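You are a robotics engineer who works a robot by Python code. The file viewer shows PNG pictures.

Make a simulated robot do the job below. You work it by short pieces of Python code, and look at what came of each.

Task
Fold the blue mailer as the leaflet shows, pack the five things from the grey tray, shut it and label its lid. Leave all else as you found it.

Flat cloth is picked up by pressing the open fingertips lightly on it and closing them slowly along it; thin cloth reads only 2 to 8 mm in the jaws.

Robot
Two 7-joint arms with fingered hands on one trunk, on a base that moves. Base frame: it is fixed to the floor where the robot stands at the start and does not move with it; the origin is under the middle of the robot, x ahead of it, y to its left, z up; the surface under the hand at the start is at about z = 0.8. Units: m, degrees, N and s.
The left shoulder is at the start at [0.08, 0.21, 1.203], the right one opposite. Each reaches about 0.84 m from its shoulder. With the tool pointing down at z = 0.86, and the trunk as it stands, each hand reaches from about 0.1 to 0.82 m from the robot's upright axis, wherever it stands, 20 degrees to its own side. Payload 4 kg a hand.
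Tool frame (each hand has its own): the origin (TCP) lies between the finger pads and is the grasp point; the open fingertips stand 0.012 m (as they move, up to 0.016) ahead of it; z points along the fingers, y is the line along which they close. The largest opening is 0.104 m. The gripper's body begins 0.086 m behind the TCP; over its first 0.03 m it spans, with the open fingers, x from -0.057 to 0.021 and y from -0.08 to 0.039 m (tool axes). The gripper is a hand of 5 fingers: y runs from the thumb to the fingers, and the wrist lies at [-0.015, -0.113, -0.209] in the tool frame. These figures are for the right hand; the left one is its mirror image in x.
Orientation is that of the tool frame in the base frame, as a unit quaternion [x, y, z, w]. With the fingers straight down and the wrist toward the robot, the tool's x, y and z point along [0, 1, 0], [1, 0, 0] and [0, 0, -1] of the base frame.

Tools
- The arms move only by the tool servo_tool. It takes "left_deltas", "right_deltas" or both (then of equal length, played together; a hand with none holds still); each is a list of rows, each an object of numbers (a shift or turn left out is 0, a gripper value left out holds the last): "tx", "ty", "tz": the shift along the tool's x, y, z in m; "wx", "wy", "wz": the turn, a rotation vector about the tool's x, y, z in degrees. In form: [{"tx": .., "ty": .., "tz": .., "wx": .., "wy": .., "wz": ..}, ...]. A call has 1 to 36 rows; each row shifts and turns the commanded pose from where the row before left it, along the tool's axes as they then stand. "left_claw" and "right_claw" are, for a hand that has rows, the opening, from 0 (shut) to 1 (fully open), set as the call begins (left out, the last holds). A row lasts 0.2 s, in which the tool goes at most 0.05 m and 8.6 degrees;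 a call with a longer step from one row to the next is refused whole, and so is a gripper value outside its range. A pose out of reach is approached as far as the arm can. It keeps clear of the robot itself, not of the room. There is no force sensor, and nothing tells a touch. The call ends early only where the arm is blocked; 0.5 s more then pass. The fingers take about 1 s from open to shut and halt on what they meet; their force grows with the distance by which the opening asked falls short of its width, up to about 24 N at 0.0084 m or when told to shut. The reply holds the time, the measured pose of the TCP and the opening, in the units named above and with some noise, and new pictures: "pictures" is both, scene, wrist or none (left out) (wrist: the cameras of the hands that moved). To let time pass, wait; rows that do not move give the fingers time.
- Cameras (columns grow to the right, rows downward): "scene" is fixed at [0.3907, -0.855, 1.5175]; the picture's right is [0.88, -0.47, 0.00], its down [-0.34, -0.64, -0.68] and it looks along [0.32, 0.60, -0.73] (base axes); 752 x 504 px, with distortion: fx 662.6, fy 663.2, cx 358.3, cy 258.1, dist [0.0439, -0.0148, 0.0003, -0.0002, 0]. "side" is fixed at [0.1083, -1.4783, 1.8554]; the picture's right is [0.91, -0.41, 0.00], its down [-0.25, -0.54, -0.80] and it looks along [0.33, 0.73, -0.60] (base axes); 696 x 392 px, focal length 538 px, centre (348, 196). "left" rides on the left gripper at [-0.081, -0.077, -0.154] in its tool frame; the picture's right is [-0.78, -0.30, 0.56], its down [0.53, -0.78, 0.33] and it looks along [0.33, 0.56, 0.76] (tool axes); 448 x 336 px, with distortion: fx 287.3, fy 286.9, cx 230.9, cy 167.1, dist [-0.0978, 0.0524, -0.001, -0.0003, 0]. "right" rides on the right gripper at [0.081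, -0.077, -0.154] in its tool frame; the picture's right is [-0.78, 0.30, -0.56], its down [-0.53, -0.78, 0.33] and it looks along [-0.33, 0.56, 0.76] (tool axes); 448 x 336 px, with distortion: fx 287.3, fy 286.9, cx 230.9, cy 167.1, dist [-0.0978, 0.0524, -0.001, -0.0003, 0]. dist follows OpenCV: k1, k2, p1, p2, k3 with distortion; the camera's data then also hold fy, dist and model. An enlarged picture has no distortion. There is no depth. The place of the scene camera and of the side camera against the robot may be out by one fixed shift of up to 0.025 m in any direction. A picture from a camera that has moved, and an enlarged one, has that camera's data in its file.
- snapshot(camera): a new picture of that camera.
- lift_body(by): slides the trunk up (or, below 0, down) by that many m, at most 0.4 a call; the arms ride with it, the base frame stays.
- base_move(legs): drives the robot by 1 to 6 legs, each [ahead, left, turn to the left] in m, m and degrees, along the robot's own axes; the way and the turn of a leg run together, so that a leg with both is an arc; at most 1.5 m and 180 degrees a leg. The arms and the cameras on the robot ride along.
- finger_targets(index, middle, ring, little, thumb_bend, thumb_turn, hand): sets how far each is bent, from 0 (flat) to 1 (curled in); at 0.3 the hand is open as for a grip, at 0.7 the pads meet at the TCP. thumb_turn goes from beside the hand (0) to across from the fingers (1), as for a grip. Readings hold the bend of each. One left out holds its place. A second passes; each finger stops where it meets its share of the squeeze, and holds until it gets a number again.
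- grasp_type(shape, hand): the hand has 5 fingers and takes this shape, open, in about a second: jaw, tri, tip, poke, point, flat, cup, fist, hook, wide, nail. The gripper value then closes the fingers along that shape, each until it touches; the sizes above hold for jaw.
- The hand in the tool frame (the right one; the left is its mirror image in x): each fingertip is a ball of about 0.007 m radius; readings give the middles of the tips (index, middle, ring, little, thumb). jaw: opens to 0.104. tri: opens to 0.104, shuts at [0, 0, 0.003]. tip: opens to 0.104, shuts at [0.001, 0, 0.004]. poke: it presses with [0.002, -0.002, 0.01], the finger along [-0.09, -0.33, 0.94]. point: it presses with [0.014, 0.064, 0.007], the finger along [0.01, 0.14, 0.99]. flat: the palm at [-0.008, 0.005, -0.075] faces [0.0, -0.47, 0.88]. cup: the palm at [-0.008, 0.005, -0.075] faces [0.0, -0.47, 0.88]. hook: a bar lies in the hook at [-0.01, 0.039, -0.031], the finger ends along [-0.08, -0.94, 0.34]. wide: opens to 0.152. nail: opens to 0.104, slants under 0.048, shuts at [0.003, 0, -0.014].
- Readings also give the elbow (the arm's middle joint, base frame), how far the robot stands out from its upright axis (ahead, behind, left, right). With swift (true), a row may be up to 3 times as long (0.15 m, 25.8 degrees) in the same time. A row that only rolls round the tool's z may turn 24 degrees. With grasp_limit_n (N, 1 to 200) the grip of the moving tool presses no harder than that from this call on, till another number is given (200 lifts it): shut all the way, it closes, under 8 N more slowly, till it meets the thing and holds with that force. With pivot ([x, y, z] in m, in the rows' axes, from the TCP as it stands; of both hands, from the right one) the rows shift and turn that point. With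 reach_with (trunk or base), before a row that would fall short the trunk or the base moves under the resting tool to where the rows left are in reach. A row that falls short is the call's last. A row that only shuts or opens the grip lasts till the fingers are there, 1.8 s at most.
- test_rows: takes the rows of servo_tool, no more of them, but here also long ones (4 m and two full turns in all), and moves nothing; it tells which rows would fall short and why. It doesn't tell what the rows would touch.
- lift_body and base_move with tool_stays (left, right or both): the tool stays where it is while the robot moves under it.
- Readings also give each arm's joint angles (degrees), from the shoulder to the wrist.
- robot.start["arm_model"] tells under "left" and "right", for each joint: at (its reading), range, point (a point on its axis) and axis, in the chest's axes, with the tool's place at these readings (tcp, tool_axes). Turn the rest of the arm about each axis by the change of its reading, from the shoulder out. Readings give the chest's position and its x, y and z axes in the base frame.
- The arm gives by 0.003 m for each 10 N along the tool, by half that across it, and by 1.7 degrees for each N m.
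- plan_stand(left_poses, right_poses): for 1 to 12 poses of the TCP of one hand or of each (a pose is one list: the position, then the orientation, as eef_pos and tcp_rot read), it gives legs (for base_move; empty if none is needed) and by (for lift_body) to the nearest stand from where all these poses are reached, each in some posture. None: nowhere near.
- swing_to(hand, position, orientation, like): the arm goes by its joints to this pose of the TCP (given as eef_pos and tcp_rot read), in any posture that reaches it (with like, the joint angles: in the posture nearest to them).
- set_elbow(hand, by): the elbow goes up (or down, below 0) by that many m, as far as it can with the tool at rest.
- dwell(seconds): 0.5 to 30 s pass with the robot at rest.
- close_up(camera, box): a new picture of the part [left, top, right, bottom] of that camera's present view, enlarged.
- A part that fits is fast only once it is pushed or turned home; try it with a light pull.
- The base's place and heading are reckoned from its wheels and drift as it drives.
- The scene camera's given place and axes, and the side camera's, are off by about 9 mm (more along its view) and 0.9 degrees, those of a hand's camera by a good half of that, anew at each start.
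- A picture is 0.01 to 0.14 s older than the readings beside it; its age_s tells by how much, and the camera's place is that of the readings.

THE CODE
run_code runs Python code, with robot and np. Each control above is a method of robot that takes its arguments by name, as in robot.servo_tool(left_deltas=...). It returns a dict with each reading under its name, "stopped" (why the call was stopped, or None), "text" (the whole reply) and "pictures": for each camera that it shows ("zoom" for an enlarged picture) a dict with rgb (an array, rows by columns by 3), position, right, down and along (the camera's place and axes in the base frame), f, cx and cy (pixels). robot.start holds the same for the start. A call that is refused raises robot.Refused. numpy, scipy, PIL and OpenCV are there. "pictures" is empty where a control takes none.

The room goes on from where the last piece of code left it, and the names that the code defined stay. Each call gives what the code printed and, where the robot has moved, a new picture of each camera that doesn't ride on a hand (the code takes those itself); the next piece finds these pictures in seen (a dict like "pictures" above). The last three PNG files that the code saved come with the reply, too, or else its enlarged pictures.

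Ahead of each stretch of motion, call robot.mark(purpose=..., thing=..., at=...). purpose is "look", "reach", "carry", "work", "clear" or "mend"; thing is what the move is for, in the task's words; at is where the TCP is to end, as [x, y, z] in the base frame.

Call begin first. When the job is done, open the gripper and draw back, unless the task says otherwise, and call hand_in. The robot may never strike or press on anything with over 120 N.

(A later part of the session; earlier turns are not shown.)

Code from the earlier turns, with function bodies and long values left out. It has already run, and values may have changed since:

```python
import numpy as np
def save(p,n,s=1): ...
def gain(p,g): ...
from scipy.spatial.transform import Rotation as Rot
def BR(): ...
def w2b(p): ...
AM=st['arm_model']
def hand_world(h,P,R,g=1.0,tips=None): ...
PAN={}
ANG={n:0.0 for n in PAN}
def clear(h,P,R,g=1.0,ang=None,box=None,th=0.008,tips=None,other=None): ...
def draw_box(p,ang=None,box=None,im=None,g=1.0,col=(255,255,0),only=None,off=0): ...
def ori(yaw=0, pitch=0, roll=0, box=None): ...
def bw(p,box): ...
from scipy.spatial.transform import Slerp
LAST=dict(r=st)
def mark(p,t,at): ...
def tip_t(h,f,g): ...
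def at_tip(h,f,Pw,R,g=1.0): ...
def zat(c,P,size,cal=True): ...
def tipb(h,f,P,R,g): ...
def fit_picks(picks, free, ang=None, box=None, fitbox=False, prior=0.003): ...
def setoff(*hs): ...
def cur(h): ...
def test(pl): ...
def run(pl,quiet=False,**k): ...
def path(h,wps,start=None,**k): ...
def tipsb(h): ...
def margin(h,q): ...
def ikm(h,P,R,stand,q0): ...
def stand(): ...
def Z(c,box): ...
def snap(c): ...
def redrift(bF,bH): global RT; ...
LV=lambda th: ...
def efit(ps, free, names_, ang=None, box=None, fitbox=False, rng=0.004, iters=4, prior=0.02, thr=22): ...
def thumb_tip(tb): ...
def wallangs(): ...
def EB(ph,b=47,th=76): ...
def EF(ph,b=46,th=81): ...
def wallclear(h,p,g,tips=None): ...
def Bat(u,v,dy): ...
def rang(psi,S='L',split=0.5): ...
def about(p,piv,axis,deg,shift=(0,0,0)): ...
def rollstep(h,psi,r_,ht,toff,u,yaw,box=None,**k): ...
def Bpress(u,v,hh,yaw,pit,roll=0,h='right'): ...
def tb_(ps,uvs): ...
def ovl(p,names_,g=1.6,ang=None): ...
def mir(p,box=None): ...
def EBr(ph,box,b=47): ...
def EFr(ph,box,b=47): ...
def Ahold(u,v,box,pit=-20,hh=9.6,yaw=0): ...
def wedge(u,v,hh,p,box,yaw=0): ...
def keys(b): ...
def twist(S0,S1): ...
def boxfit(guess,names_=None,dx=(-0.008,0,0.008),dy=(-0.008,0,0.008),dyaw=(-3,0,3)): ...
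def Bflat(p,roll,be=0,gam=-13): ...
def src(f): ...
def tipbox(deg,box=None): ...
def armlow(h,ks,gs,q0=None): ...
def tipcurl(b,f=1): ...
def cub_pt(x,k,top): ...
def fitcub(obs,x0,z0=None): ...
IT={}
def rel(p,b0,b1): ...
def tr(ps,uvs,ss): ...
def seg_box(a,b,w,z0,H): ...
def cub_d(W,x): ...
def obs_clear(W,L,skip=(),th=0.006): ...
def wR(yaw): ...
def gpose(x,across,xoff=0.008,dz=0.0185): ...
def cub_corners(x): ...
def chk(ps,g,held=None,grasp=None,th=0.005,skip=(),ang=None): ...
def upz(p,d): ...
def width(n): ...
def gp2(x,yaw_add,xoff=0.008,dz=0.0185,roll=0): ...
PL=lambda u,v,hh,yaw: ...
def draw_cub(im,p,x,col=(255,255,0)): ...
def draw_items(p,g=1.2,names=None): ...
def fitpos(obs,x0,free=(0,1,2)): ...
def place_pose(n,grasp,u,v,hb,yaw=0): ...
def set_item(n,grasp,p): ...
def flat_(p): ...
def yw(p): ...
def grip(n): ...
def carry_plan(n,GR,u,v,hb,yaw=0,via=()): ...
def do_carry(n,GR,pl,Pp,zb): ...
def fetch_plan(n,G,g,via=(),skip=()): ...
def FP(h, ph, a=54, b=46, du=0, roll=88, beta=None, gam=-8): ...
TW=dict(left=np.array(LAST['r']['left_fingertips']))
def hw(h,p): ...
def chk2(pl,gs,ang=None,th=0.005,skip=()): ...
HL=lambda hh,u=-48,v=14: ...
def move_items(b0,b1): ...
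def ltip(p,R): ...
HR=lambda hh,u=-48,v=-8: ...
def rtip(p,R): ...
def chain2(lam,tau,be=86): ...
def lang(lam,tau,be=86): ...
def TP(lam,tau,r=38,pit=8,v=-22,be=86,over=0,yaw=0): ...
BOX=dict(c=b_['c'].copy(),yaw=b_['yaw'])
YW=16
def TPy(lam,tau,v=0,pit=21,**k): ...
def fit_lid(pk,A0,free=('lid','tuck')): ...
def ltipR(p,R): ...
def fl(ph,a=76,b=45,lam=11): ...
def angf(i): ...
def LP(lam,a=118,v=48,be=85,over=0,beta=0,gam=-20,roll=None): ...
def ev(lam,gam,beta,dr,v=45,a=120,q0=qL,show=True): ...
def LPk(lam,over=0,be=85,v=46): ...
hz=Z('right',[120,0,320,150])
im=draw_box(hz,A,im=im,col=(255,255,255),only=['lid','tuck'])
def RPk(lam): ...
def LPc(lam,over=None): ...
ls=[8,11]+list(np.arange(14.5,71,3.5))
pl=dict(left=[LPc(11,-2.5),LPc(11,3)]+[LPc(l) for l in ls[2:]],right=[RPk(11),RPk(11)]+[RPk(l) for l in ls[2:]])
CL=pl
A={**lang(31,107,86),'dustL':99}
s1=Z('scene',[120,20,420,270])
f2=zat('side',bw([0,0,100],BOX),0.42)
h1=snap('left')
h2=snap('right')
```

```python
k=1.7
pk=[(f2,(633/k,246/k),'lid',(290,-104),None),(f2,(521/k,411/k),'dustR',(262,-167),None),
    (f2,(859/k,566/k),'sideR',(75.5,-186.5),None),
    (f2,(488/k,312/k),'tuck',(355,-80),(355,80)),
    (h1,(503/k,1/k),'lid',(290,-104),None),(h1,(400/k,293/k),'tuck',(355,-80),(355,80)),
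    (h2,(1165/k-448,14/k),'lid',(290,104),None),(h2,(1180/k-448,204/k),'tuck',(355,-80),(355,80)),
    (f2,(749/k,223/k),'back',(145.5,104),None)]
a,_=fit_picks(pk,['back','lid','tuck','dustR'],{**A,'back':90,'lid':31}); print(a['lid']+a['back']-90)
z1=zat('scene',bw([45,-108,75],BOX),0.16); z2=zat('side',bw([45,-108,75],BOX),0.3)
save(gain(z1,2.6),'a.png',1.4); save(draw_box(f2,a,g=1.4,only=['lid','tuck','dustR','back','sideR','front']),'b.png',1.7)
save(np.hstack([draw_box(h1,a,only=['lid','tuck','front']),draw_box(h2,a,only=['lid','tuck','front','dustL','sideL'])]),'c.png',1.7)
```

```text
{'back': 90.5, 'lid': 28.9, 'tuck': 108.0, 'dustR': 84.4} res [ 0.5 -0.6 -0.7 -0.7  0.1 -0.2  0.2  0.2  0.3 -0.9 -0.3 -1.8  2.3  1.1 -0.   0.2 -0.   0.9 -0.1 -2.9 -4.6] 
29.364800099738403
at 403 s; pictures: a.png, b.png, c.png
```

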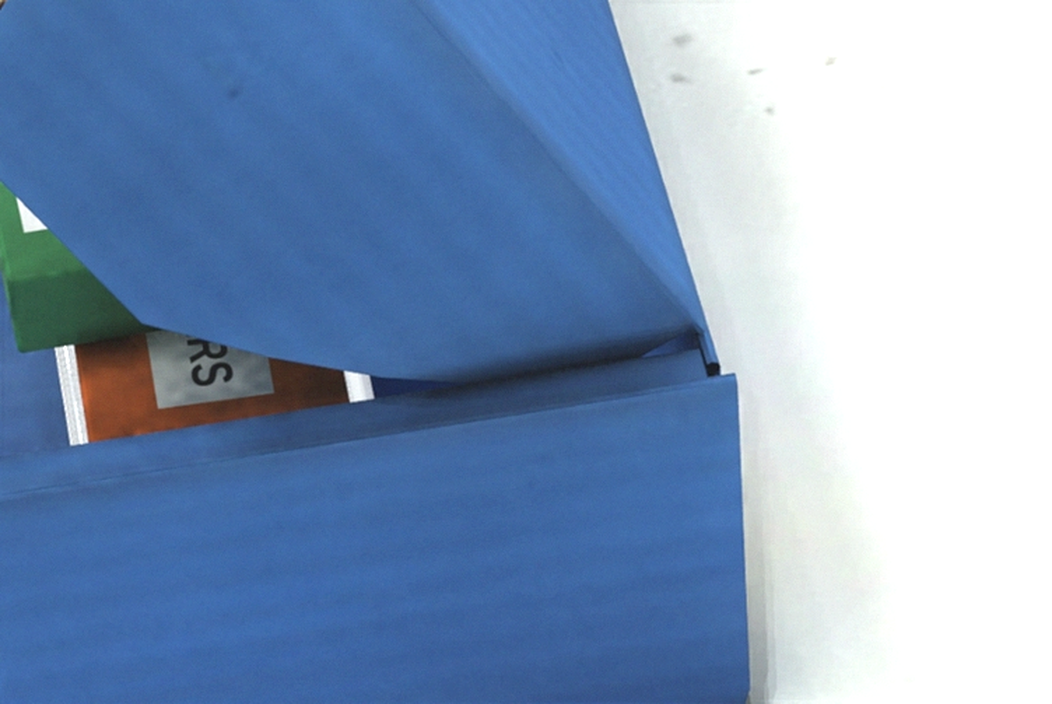

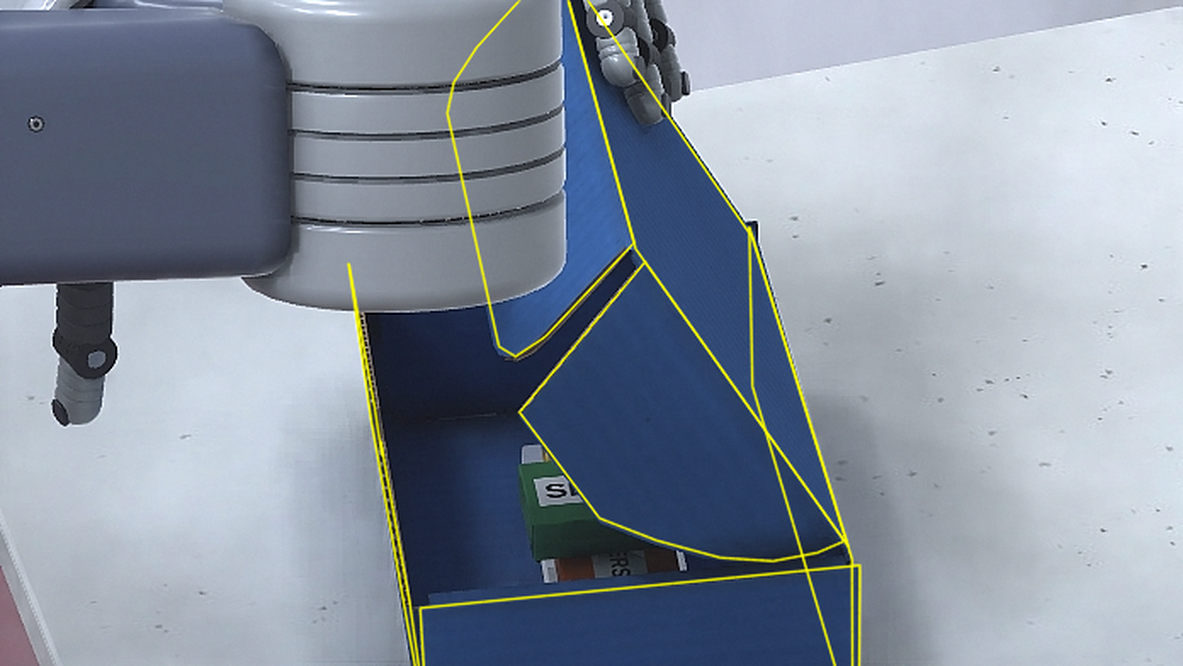

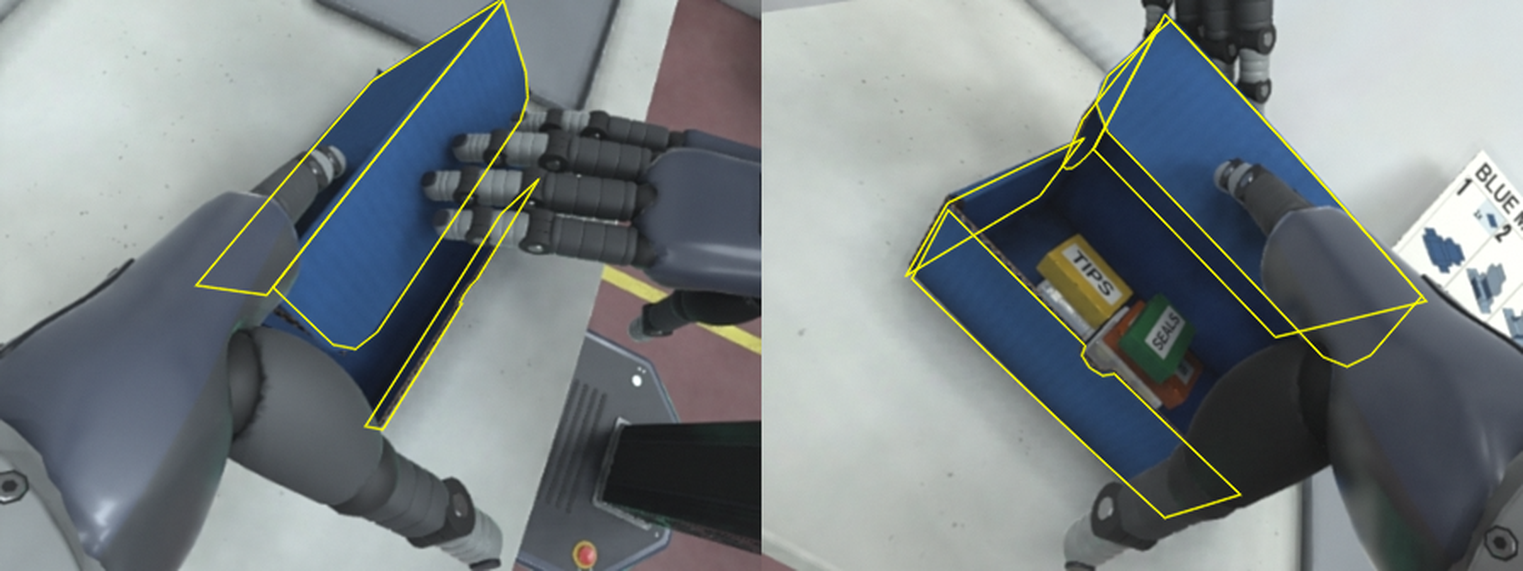

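```python
ANG.update(a)
def RPk(lam):
    xs=[30,45,60,70]
    return TPy(lam,np.interp(lam,xs,[107,106,106,105]),pit=np.interp(lam,xs,[16,12,9,8]),r=np.interp(lam,xs,[35,34,33,29]),be=90,over=np.interp(lam,xs,[5.5,3,2,1.5]))
def LPc(lam,over=3.5): return LPk(lam,over=over,be=90)
ls=list(np.arange(33,57.1,3))
pl=dict(left=[LPc(l) for l in ls],right=[RPk(l) for l in ls])
if test(pl):
    mark('work','mailer lid',pl['left'][-1][0])
    r=run(pl)
    print(tipsb('left'),tipsb('right'))
    A={**ANG,**lang(57,106,90)}
    s1=Z('scene',[120,50,420,280]); f2=zat('side',bw([0,0,80],BOX),0.38)
    save(gain(s1,1.8),'a.png',1.5); save(draw_box(f2,A,g=1.4,only=['lid','tuck','dustR','back','sideR','front']),'b.png',1.7)
    h1=snap('left'); h2=snap('right'); save(np.hstack([gain(h1,1.2),gain(h2,1.3)]),'c.png',1.7)
```

```text
test: 9 rows; every row is in reach
left P [0.5538 0.0411 0.9378] err [ 0.8 -2.2 -1.6] [ 0.1 -0.1  0.3] off [-1.   2.5 -0.4] open 0.1469 bend [0.0, 0.0, 0.0, 0.0, 0.27, 0.97] q [ 58.  65. -76.  92.  98. -86. -17.]
right P [ 0.4627 -0.0685  0.8866] err [-1.1  1.8  1.3] [-0.1  0.2 -0. ] off [ 1.7 -0.2 -0.4] open 0.1475 bend [0.0, 0.02, 0.0, 0.0, 0.27, 0.98] q [  -2.   78. -111.  117.   28.  -99.  116.]
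t 405.3 stopped None
[[ -38.   38.  153.]
 [ -18.   44.  140.]
 [  -7.   65.  133.]
 [  -5.   97.  140.]
 [-149.  157.  148.]] [[ -80.   21.  128.]
 [ -68.    4.  120.]
 [ -67.  -22.  126.]
 [ -83.  -49.  135.]
 [-226.  -29.   77.]]
at 406 s; pictures: scene, side, a.png, b.png, c.png
```

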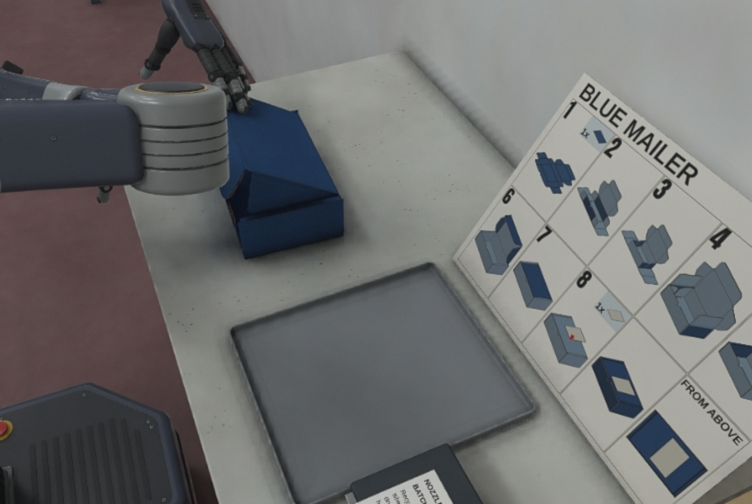

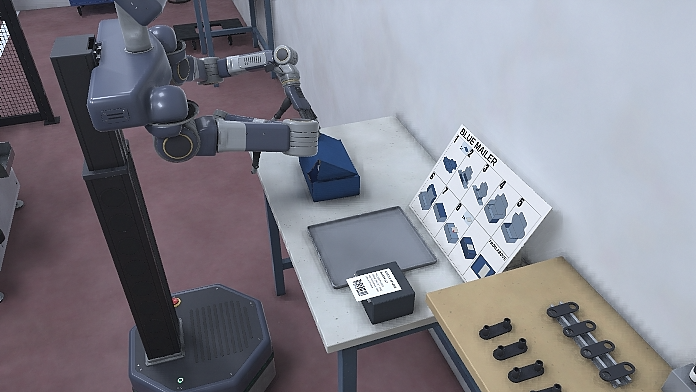

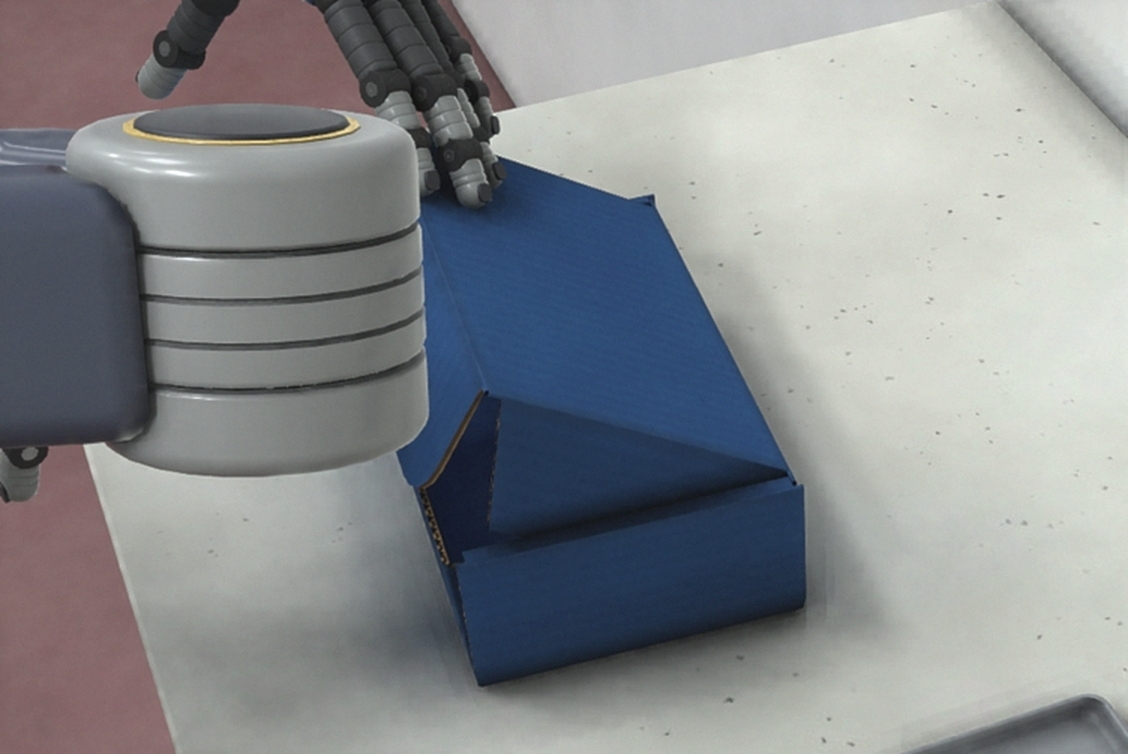

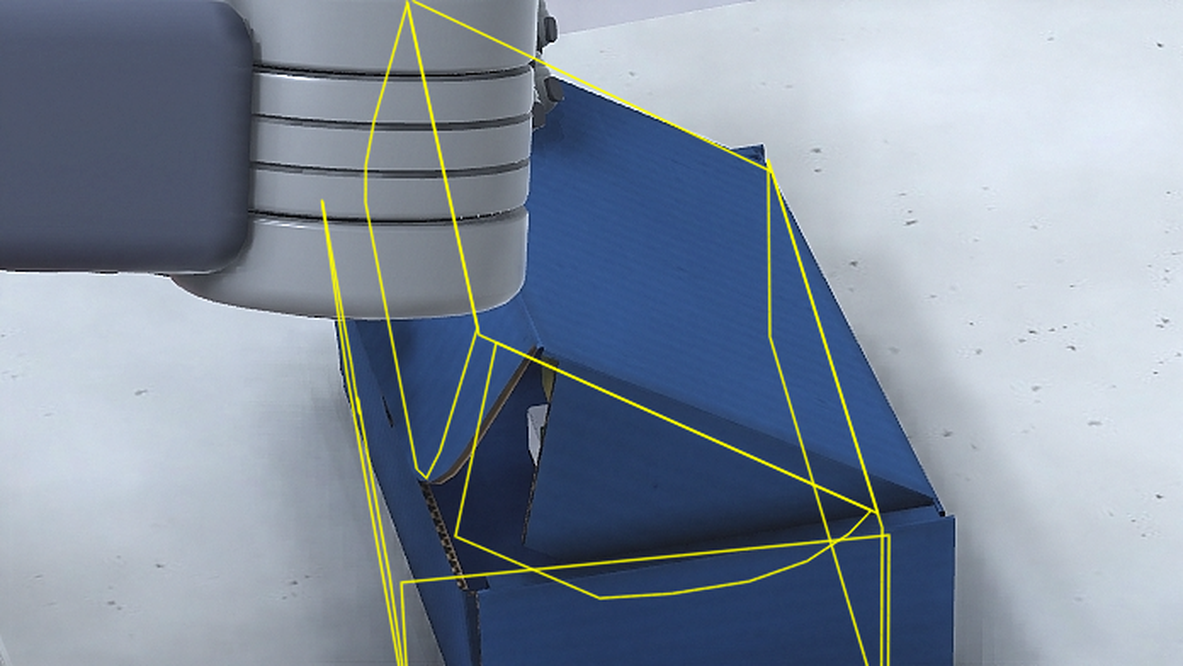

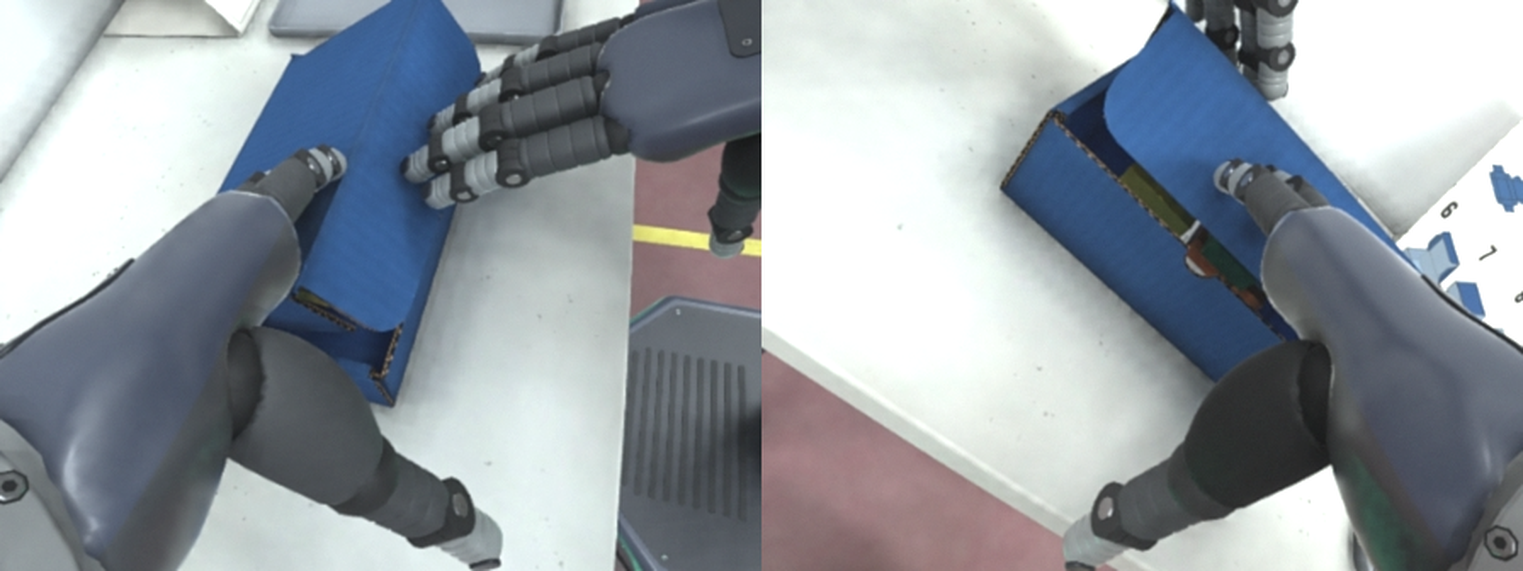

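```python
k=1.7; q=1.5
pk=[(f2,(541/k,348/k),'lid',(290,-104),None),(f2,(524/k,541/k),'dustR',(262,-167),None),
    (f2,(954/k,517/k),'sideR',(75.5,-186.5),None),(f2,(479/k,591/k),'sideR',(-75.5,-186.5),None),(f2,(764/k,145/k),'sideL',(75.5,186.5),None),
    (s1,(803/q,486/q),'sideR',(75.5,-186.5),None),(s1,(456/q,566/q),'sideR',(-75.5,-186.5),None),(s1,(480/q,686/q),'sideR',(-75.5,-115.5),None),(s1,(805/q,606/q),'sideR',(75.5,-115.5),None),
    (s1,(485/q,391/q),'lid',(290,-104),None),(s1,(654/q,196/q),'sideL',(75.5,186.5),None),
    (f2,(395/k,425/k),'tuck',(355,-80),(355,80)),(s1,(403/q,466/q),'tuck',(355,-80),(355,80)),
    (h1,(297/k,289/k),'lid',(290,104),None),(h1,(425/k,267/k),'tuck',(355,-80),(355,80)),
    (h2,(1171/k-448,2/k),'lid',(290,104),None),(h2,(1160/k-448,186/k),'tuck',(355,-80),(355,80)),
    (h2,(1001/k-448,187/k),'sideL',(-75.5,115.5),None),
    (h2,(1150/k-448,208/k),'front',(-145.5,-100),(-145.5,100)),(f2,(447/k,540/k),'front',(-145.5,-100),(-145.5,100)),(h1,(392/k,345/k),'front',(-145.5,-100),(-145.5,100))]
a,b=fit_picks(pk,['back','lid','tuck','dustR','front'],{**A,'tuck':90},fitbox=True); print(a['lid']+a['back']-90)
save(draw_box(f2,a,b,g=1.4,only=['lid','tuck','dustR','back','sideR','front']),'b.png',1.7)
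save(np.hstack([draw_box(h1,a,b,only=['lid','tuck','front']),draw_box(h2,a,b,only=['lid','tuck','front','dustL','sideL'])]),'c.png',1.7)
hz=Z('left',[130,120,290,250]); save(gain(hz,1.4),'a.png',2.2)
```

```text
{'back': 90.6, 'lid': 58.2, 'tuck': 87.3, 'dustR': 89.7, 'front': 86.4} res [ 0.1 -0.2 -0.3 -0.9  0.1 -0.3  0.   0.3  0.4 -0.5  0.5  0.4  0.5 -0.5 -0.4  0.1  0.3  0.4  0.2  0.4  0.5 -0.7  1.2  1.   0.5  0.6  0.8  1.  -0.4
 -0.2  1.1 -0.4  0.1 -0.4  0.7 -0.9 -0.6 -0.2 -0.4 -0.2 -0.8 -0.5 -0.8 -1.  -0.6 -1.  -0.1 -0.4  0.5] {'c': array([ 0.6363, -0.0974,  0.8   ]), 'yaw': np.float64(-8.851218500845519)}
58.76165466835212
at 406 s; pictures: b.png, c.png, a.png
```

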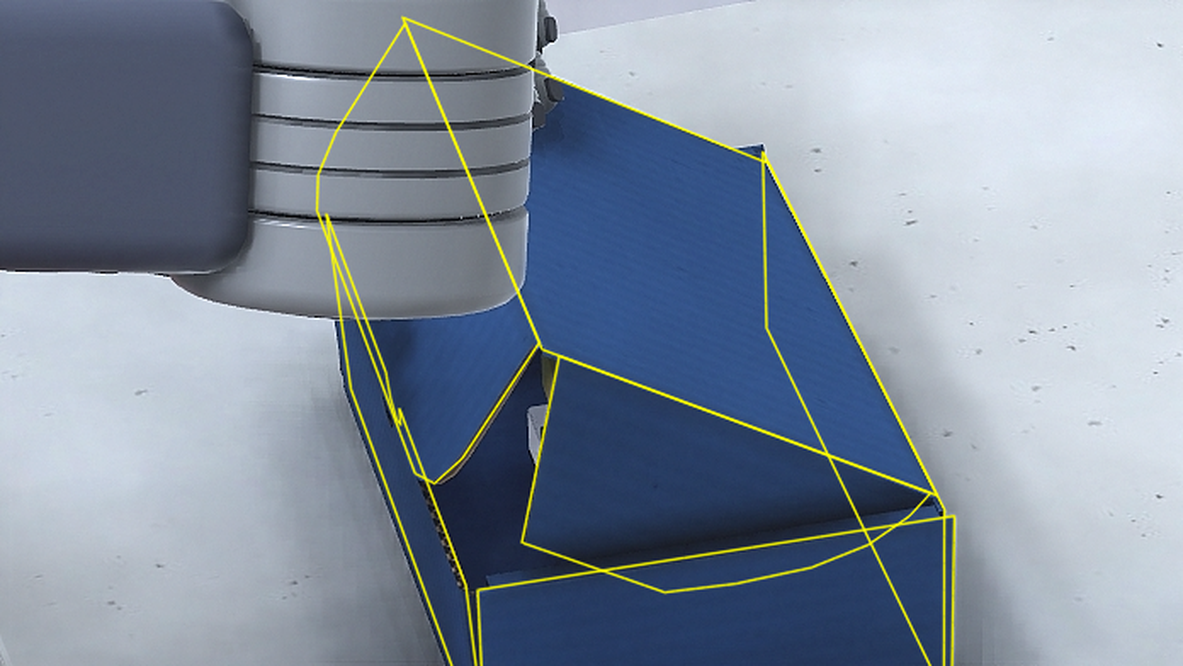

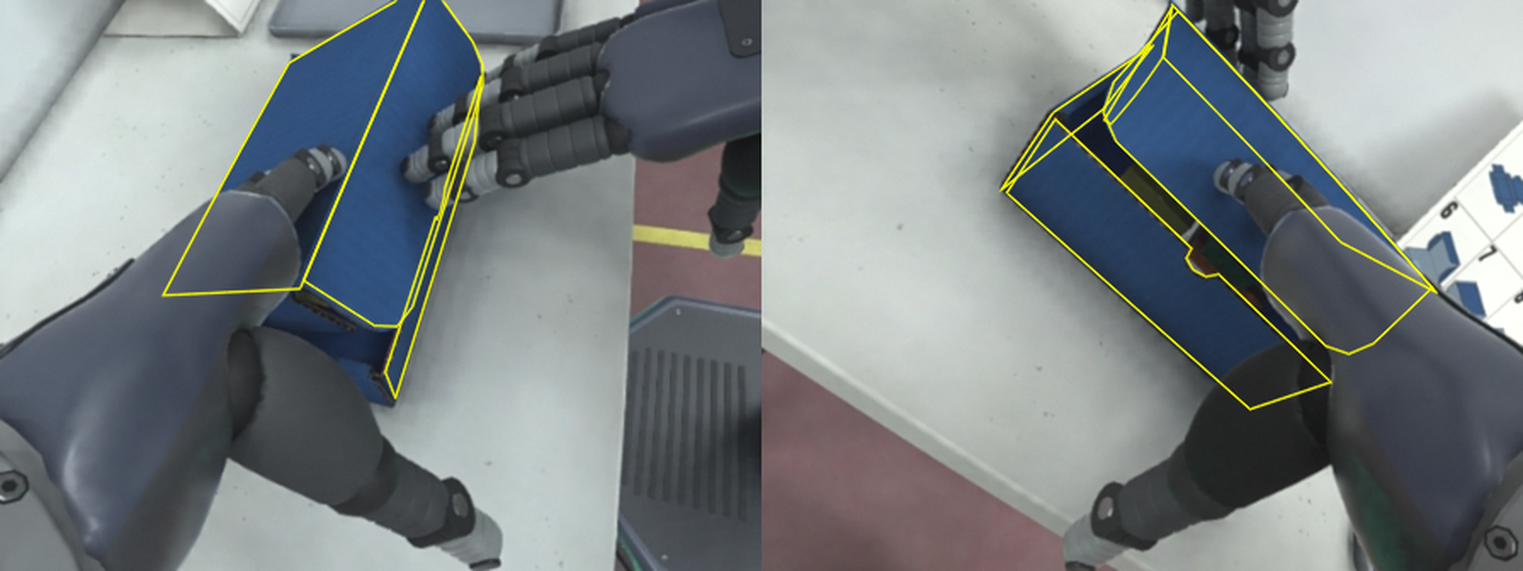

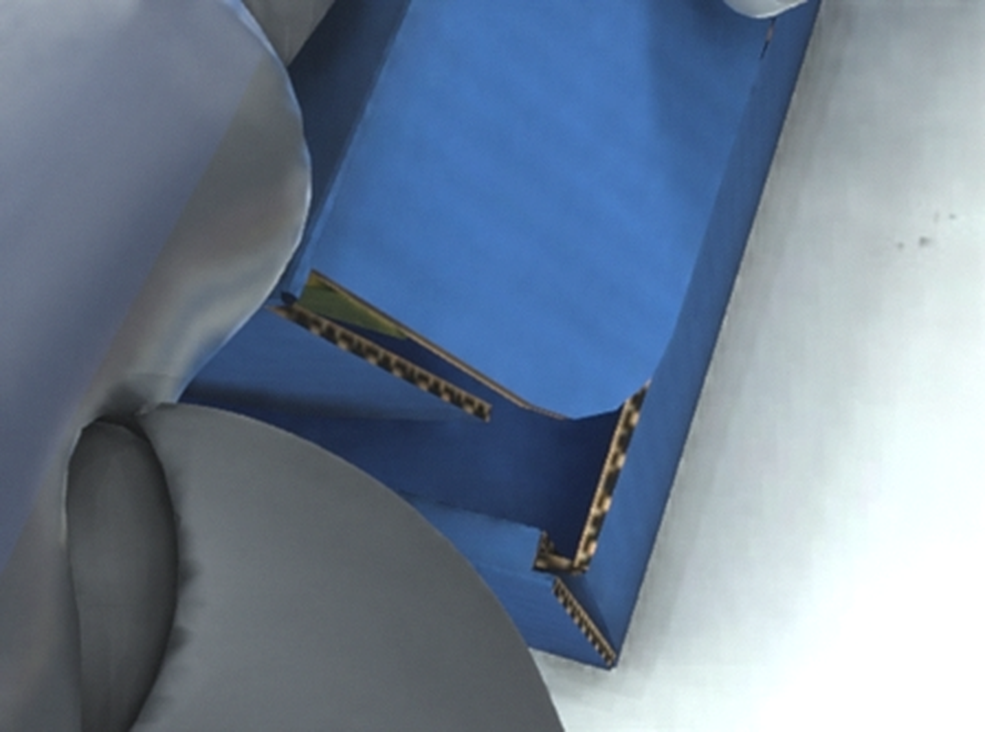

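```python
ANG.update(a); BOX.update(b)
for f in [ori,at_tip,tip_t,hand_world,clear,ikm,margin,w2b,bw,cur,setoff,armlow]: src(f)
print(tipsb('left'),tipsb('right'),YW)
print('items',{k:(np.round(w2b(v['c'])*1000) if isinstance(v,dict) and 'c' in v else v) for k,v in IT.items()})
```

```text
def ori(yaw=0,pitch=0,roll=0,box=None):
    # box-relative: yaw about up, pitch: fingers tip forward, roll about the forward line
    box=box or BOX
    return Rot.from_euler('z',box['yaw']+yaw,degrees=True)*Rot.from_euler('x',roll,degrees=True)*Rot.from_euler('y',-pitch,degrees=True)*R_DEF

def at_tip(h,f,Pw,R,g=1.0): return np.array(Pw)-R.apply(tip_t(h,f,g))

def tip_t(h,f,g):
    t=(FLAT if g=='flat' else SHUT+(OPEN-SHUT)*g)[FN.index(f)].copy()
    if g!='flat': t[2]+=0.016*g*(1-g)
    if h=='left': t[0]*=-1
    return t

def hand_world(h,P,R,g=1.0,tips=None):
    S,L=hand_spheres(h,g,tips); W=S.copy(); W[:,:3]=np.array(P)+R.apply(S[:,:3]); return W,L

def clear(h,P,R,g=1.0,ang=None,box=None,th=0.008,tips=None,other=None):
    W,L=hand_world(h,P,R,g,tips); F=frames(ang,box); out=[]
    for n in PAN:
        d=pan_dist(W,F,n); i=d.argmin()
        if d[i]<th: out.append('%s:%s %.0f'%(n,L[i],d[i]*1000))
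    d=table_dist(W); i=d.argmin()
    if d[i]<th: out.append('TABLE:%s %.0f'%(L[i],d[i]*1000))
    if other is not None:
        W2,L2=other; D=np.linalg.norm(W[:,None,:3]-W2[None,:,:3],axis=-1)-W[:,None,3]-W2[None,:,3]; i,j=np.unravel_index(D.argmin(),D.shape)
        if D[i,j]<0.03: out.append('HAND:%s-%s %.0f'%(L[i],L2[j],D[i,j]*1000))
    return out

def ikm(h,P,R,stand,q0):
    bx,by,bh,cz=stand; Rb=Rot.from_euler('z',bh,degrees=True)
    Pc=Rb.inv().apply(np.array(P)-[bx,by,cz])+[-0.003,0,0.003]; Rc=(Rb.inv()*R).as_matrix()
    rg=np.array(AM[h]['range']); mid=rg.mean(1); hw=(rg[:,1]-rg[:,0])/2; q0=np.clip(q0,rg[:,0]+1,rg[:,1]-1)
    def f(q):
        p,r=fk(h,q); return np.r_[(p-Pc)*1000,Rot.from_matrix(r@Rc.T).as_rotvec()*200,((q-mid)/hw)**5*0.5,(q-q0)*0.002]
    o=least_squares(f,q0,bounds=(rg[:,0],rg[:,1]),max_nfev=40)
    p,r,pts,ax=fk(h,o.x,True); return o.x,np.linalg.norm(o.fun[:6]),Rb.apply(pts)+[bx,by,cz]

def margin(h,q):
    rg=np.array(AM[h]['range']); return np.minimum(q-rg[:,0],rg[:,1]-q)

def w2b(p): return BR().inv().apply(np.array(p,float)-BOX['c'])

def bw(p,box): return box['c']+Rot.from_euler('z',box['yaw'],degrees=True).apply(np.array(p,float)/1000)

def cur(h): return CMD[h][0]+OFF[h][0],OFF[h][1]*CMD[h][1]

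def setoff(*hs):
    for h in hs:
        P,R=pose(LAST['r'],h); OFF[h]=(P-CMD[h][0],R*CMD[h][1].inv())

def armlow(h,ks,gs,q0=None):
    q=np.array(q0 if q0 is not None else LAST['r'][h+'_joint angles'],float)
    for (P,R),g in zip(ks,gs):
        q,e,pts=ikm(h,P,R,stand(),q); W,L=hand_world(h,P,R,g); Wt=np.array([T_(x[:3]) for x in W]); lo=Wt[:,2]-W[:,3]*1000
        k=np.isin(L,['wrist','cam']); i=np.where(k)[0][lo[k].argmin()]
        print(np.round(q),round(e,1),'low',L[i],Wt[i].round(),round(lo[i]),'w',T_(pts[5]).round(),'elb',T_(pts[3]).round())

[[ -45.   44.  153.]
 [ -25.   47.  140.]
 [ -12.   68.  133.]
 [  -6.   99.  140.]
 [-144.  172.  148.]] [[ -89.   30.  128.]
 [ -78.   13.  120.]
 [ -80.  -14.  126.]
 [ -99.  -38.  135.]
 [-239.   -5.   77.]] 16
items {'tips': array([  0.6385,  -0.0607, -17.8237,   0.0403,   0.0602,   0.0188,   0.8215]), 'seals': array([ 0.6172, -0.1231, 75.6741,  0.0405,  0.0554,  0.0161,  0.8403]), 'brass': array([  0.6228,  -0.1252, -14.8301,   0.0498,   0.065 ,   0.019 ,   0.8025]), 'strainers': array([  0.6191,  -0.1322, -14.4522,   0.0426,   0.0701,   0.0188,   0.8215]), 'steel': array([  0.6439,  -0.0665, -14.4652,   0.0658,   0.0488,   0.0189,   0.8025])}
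at 406 s; pictures: none, as the robot has not moved
```

```python
from scipy.optimize import brentq
def LB(lam,gf=0,gt=0,hf=56,v=20,yaw=0,roll=0,g=1.0,be=90.5,pr=False):
    H,C,d,n0=chain2(lam,0,be)
    def pose_(p):
        R=ori(yaw,p,roll,BOX); ub=74+hf*np.cos(np.radians(be))+1.35+7.2+gf
        T=np.array([w2b(bw([0,0,0],BOX)+R.apply(tip_t('left',f,g)))*1000 for f in('index','middle','ring')])
        o=np.array([ub-T[:,0].min(),v-T[1,1],hf-T[:,2].max()])
        return bw(o,BOX),R
    def f(p):
        P,R=pose_(p); t=w2b(P+R.apply(tip_t('left','thumb',g)))*1000
        return (t[[0,2]]-H)@n0-8.8-gt
    p=brentq(f,-80,15); k=pose_(p)
    if pr:
        t=w2b(k[0]+k[1].apply(tip_t('left','thumb',g)))*1000; print('pitch',round(p,1),'thumb',t.round(),'a',round((t[[0,2]]-H)@d),[tipb('left',f,*k,g) for f in('index','middle','ring')])
    return k
q0=np.array(LAST['r']['left_joint angles'],float); print(AM['left']['range'],stand())
for yaw in (0,-15,-30):
  for roll in (0,-15,-30,-45):
    print(yaw,roll,end=' '); k=LB(59,yaw=yaw,roll=roll,pr=True)
    q,e,pts=ikm('left',*k,stand(),q0); print('    ',np.round(q),round(e,1),round(margin('left',q).min()),'rot from now',round(np.degrees((k[1]*cur('left')[1].inv()).magnitude())),'wrist',(w2b(pts[5])*1000).round())
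```

```text
[[-107.0, 107.0], [-66.0, 124.0], [-147.0, 147.0], [2.0, 147.0], [-164.0, 164.0], [-115.0, 115.0], [-172.0, 172.0]] [0.1143, -0.0807, -6.5, 1.1855]
0 0 pitch -40.0 thumb [ -7.   9. 131.] a 99 [array([82.,  3., 55.]), array([83., 20., 54.]), array([86., 37., 56.])]
     [  4.  85. -94.  39.  91. -87.  33.] 0.0 28 rot from now 58 wrist [ 85.  24. 331.]
0 -15 pitch -41.3 thumb [ -5.  30. 130.] a 97 [array([82.,  4., 56.]), array([83., 20., 50.]), array([86., 37., 48.])]
     [ 13.  81. -86.  41.  97. -83.  24.] 0.0 32 rot from now 51 wrist [ 91.  95. 317.]
0 -30 pitch -45.7 thumb [  1.  54. 126.] a 89 [array([82.,  6., 56.]), array([83., 20., 46.]), array([86., 36., 40.])]
     [ 13.  76. -79.  29. 105. -86.   8.] 0.0 27 rot from now 47 wrist [112. 160. 283.]
0 -45 pitch -53.6 thumb [ 14.  80. 119.] a 75 [array([82.,  9., 56.]), array([82., 20., 43.]), array([86., 33., 32.])]
     [  5.  75. -64.   2. 104. -97. -13.] 14.4 0 rot from now 48 wrist [128. 211. 239.]
-15 0 pitch -38.8 thumb [ -4.  33. 129.] a 95 [array([82.,  4., 55.]), array([87., 20., 54.]), array([95., 36., 56.])]
     [  4.  85. -93.  39.  90. -86.  18.] 0.0 29 rot from now 48 wrist [ 85.  24. 331.]
-15 -15 pitch -38.8 thumb [  1.  52. 126.] a 89 [array([82.,  5., 56.]), array([87., 20., 50.]), array([95., 36., 48.])]
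     [ 10.  81. -87.  35.  98. -85.   7.] 0.0 30 rot from now 39 wrist [103.  93. 317.]
-15 -30 pitch -41.6 thumb [ 10.  72. 121.] a 79 [array([82.,  7., 56.]), array([86., 20., 46.]), array([94., 35., 40.])]
     [  5.  78. -77.  14. 103. -92. -11.] 0.0 12 rot from now 36 wrist [132. 152. 285.]
-15 -45 pitch -47.2 thumb [ 23.  93. 113.] a 64 [array([82., 10., 56.]), array([85., 20., 43.]), array([92., 32., 32.])]
     [  4.  77. -69.   2. 107. -98. -23.] 27.4 0 rot from now 39 wrist [132. 200. 251.]
-30 0 pitch -36.1 thumb [  4.  58. 125.] a 86 [array([82.,  6., 55.]), array([91., 20., 53.]), array([102.,  33.,  56.])]
     [  6.  84. -92.  43.  87. -84.   4.] 0.0 31 rot from now 40 wrist [ 79.  30. 330.]
-30 -15 pitch -35.0 thumb [ 11.  74. 120.] a 78 [array([82.,  7., 56.]), array([91., 20., 50.]), array([102.,  33.,  49.])]
     [  8.  81. -86.  32.  97. -85.  -9.] 0.0 30 rot from now 30 wrist [109.  94. 317.]
-30 -30 pitch -36.5 thumb [ 21.  90. 114.] a 66 [array([82.,  8., 56.]), array([90., 20., 46.]), array([101.,  32.,  40.])]
     [ -2.  80. -71.   2.  97. -94. -30.] 3.7 0 rot from now 27 wrist [141. 148. 286.]
-30 -45 pitch -40.4 thumb [ 35. 106. 106.] a 50 [array([82., 11., 56.]), array([88., 20., 43.]), array([98., 30., 33.])]
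     [  3.  77. -74.   2. 109. -98. -33.] 38.8 0 rot from now 33 wrist [135. 190. 260.]
at 406 s; pictures: none, as the robot has not moved
```

```python
KW=dict(yaw=-4,roll=-6)
k0=cur('left'); nl=BR().apply([np.cos(np.radians(59)),0,np.sin(np.radians(59))])
kp=LB(57,gf=12,gt=8,hf=62,pr=True,**KW)
sl=Slerp([0,1],Rot.concatenate([k0[1],kp[1]]))
w1=(k0[0]+nl*0.045+BR().apply([0.012,0,0]),sl(0.2))
w2=(kp[0]+BR().apply([0.012,0.008,0.05]),sl(0.72))
rows=path('left',[w1+(0.025,),w2,kp+(0.022,)]); print(len(rows))
print('flat'); chk2(dict(left=rows[:5]),dict(left='wide',right='wide'),ang=ANG,th=0.008)
print('jaw'); chk2(dict(left=rows),dict(left=1.0,right='wide'),ang=ANG,th=0.010)
test(dict(left=rows))
```

```text
pitch -39.6 thumb [  6.  24. 136.] a 91 [array([94.,  4., 62.]), array([96., 20., 59.]), array([100.,  37.,  60.])]
10
flat
  0 L [] R ['tuck:middle -4']
jaw
  0 L ['lid:middle -7', 'tuck:middle -5', 'dustL:ring -3'] R ['tuck:middle -4']
  1 L ['lid:middle_nail 7'] R ['tuck:middle -4']
  2 L [] R ['tuck:middle -4']
test: 10 rows; every row is in reach
at 406 s; pictures: scene, side
```

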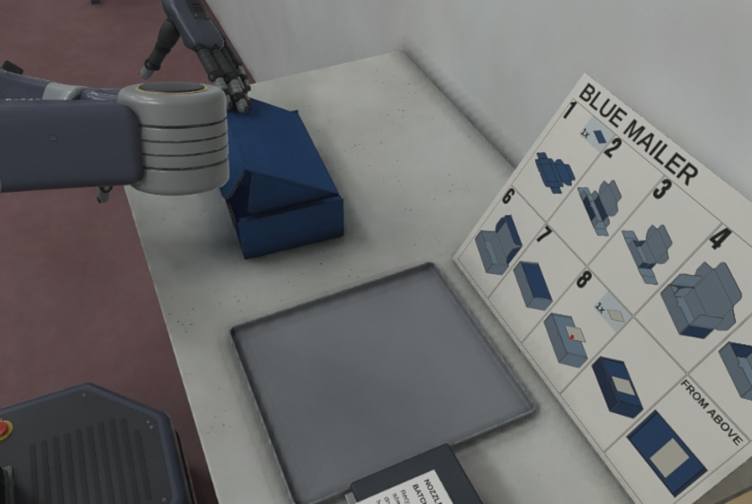

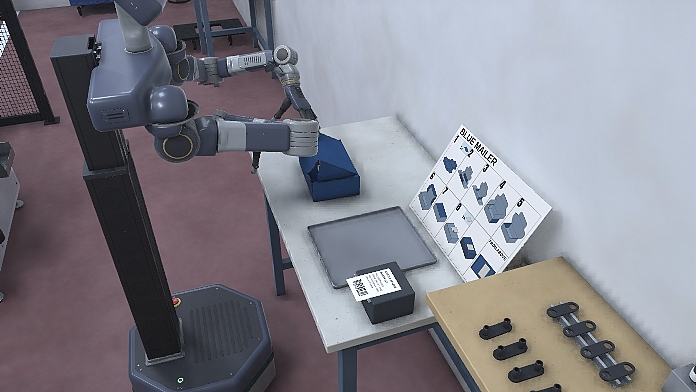

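```python
chk2(dict(left=rows),dict(left='wide',right='wide'),ang=ANG,th=0.008)
mark('mend','mailer back wall and lid',kp[0])
r=run(dict(left=rows[:2]),quiet=True)
r=run(dict(left=rows[2:]),left_claw=1.0)
print(tipsb('left'),tipsb('right'))
s1=Z('scene',[120,50,420,280]); f2=zat('side',bw([0,0,80],BOX),0.38)
save(draw_box(s1,g=1.8,only=['lid','tuck','dustR','sideR']),'a.png',1.5); save(draw_box(f2,g=1.4,only=['lid','tuck','dustR','back','sideR','front']),'b.png',1.7)
h1=snap('left'); h2=snap('right'); save(np.hstack([gain(h1,1.2),draw_box(h2,g=1.3,only=['tuck','front'])]),'c.png',1.7)
```

```text
0 L [] R ['tuck:middle -4']
left P [ 0.6931 -0.0924  0.9025] err [ 2.3 -3.2  2. ] [0.  0.  0.1] off [-1.   2.5 -0.4] open 0.1 bend [0.31, 0.3, 0.3, 0.3, 0.32, 0.97] q [  6.  82. -84.  36.  87. -87.  24.]
right P [ 0.4632 -0.0686  0.8868] err [-0.6  1.7  1.5] [-0.   0.3  0.4] off [ 1.7 -0.2 -0.4] open 0.1475 bend [0.0, 0.01, 0.0, 0.0, 0.27, 0.98] q [  -2.   78. -111.  117.   28.  -98.  116.]
t 408.9 stopped None
[[ 97.   1.  64.]
 [ 99.  17.  61.]
 [103.  35.  61.]
 [114.  50.  77.]
 [  8.  21. 141.]] [[ -88.   31.  128.]
 [ -74.    2.  118.]
 [ -79.  -13.  126.]
 [ -98.  -38.  134.]
 [-238.   -6.   77.]]
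at 409 s; pictures: scene, side, a.png, b.png, c.png
```

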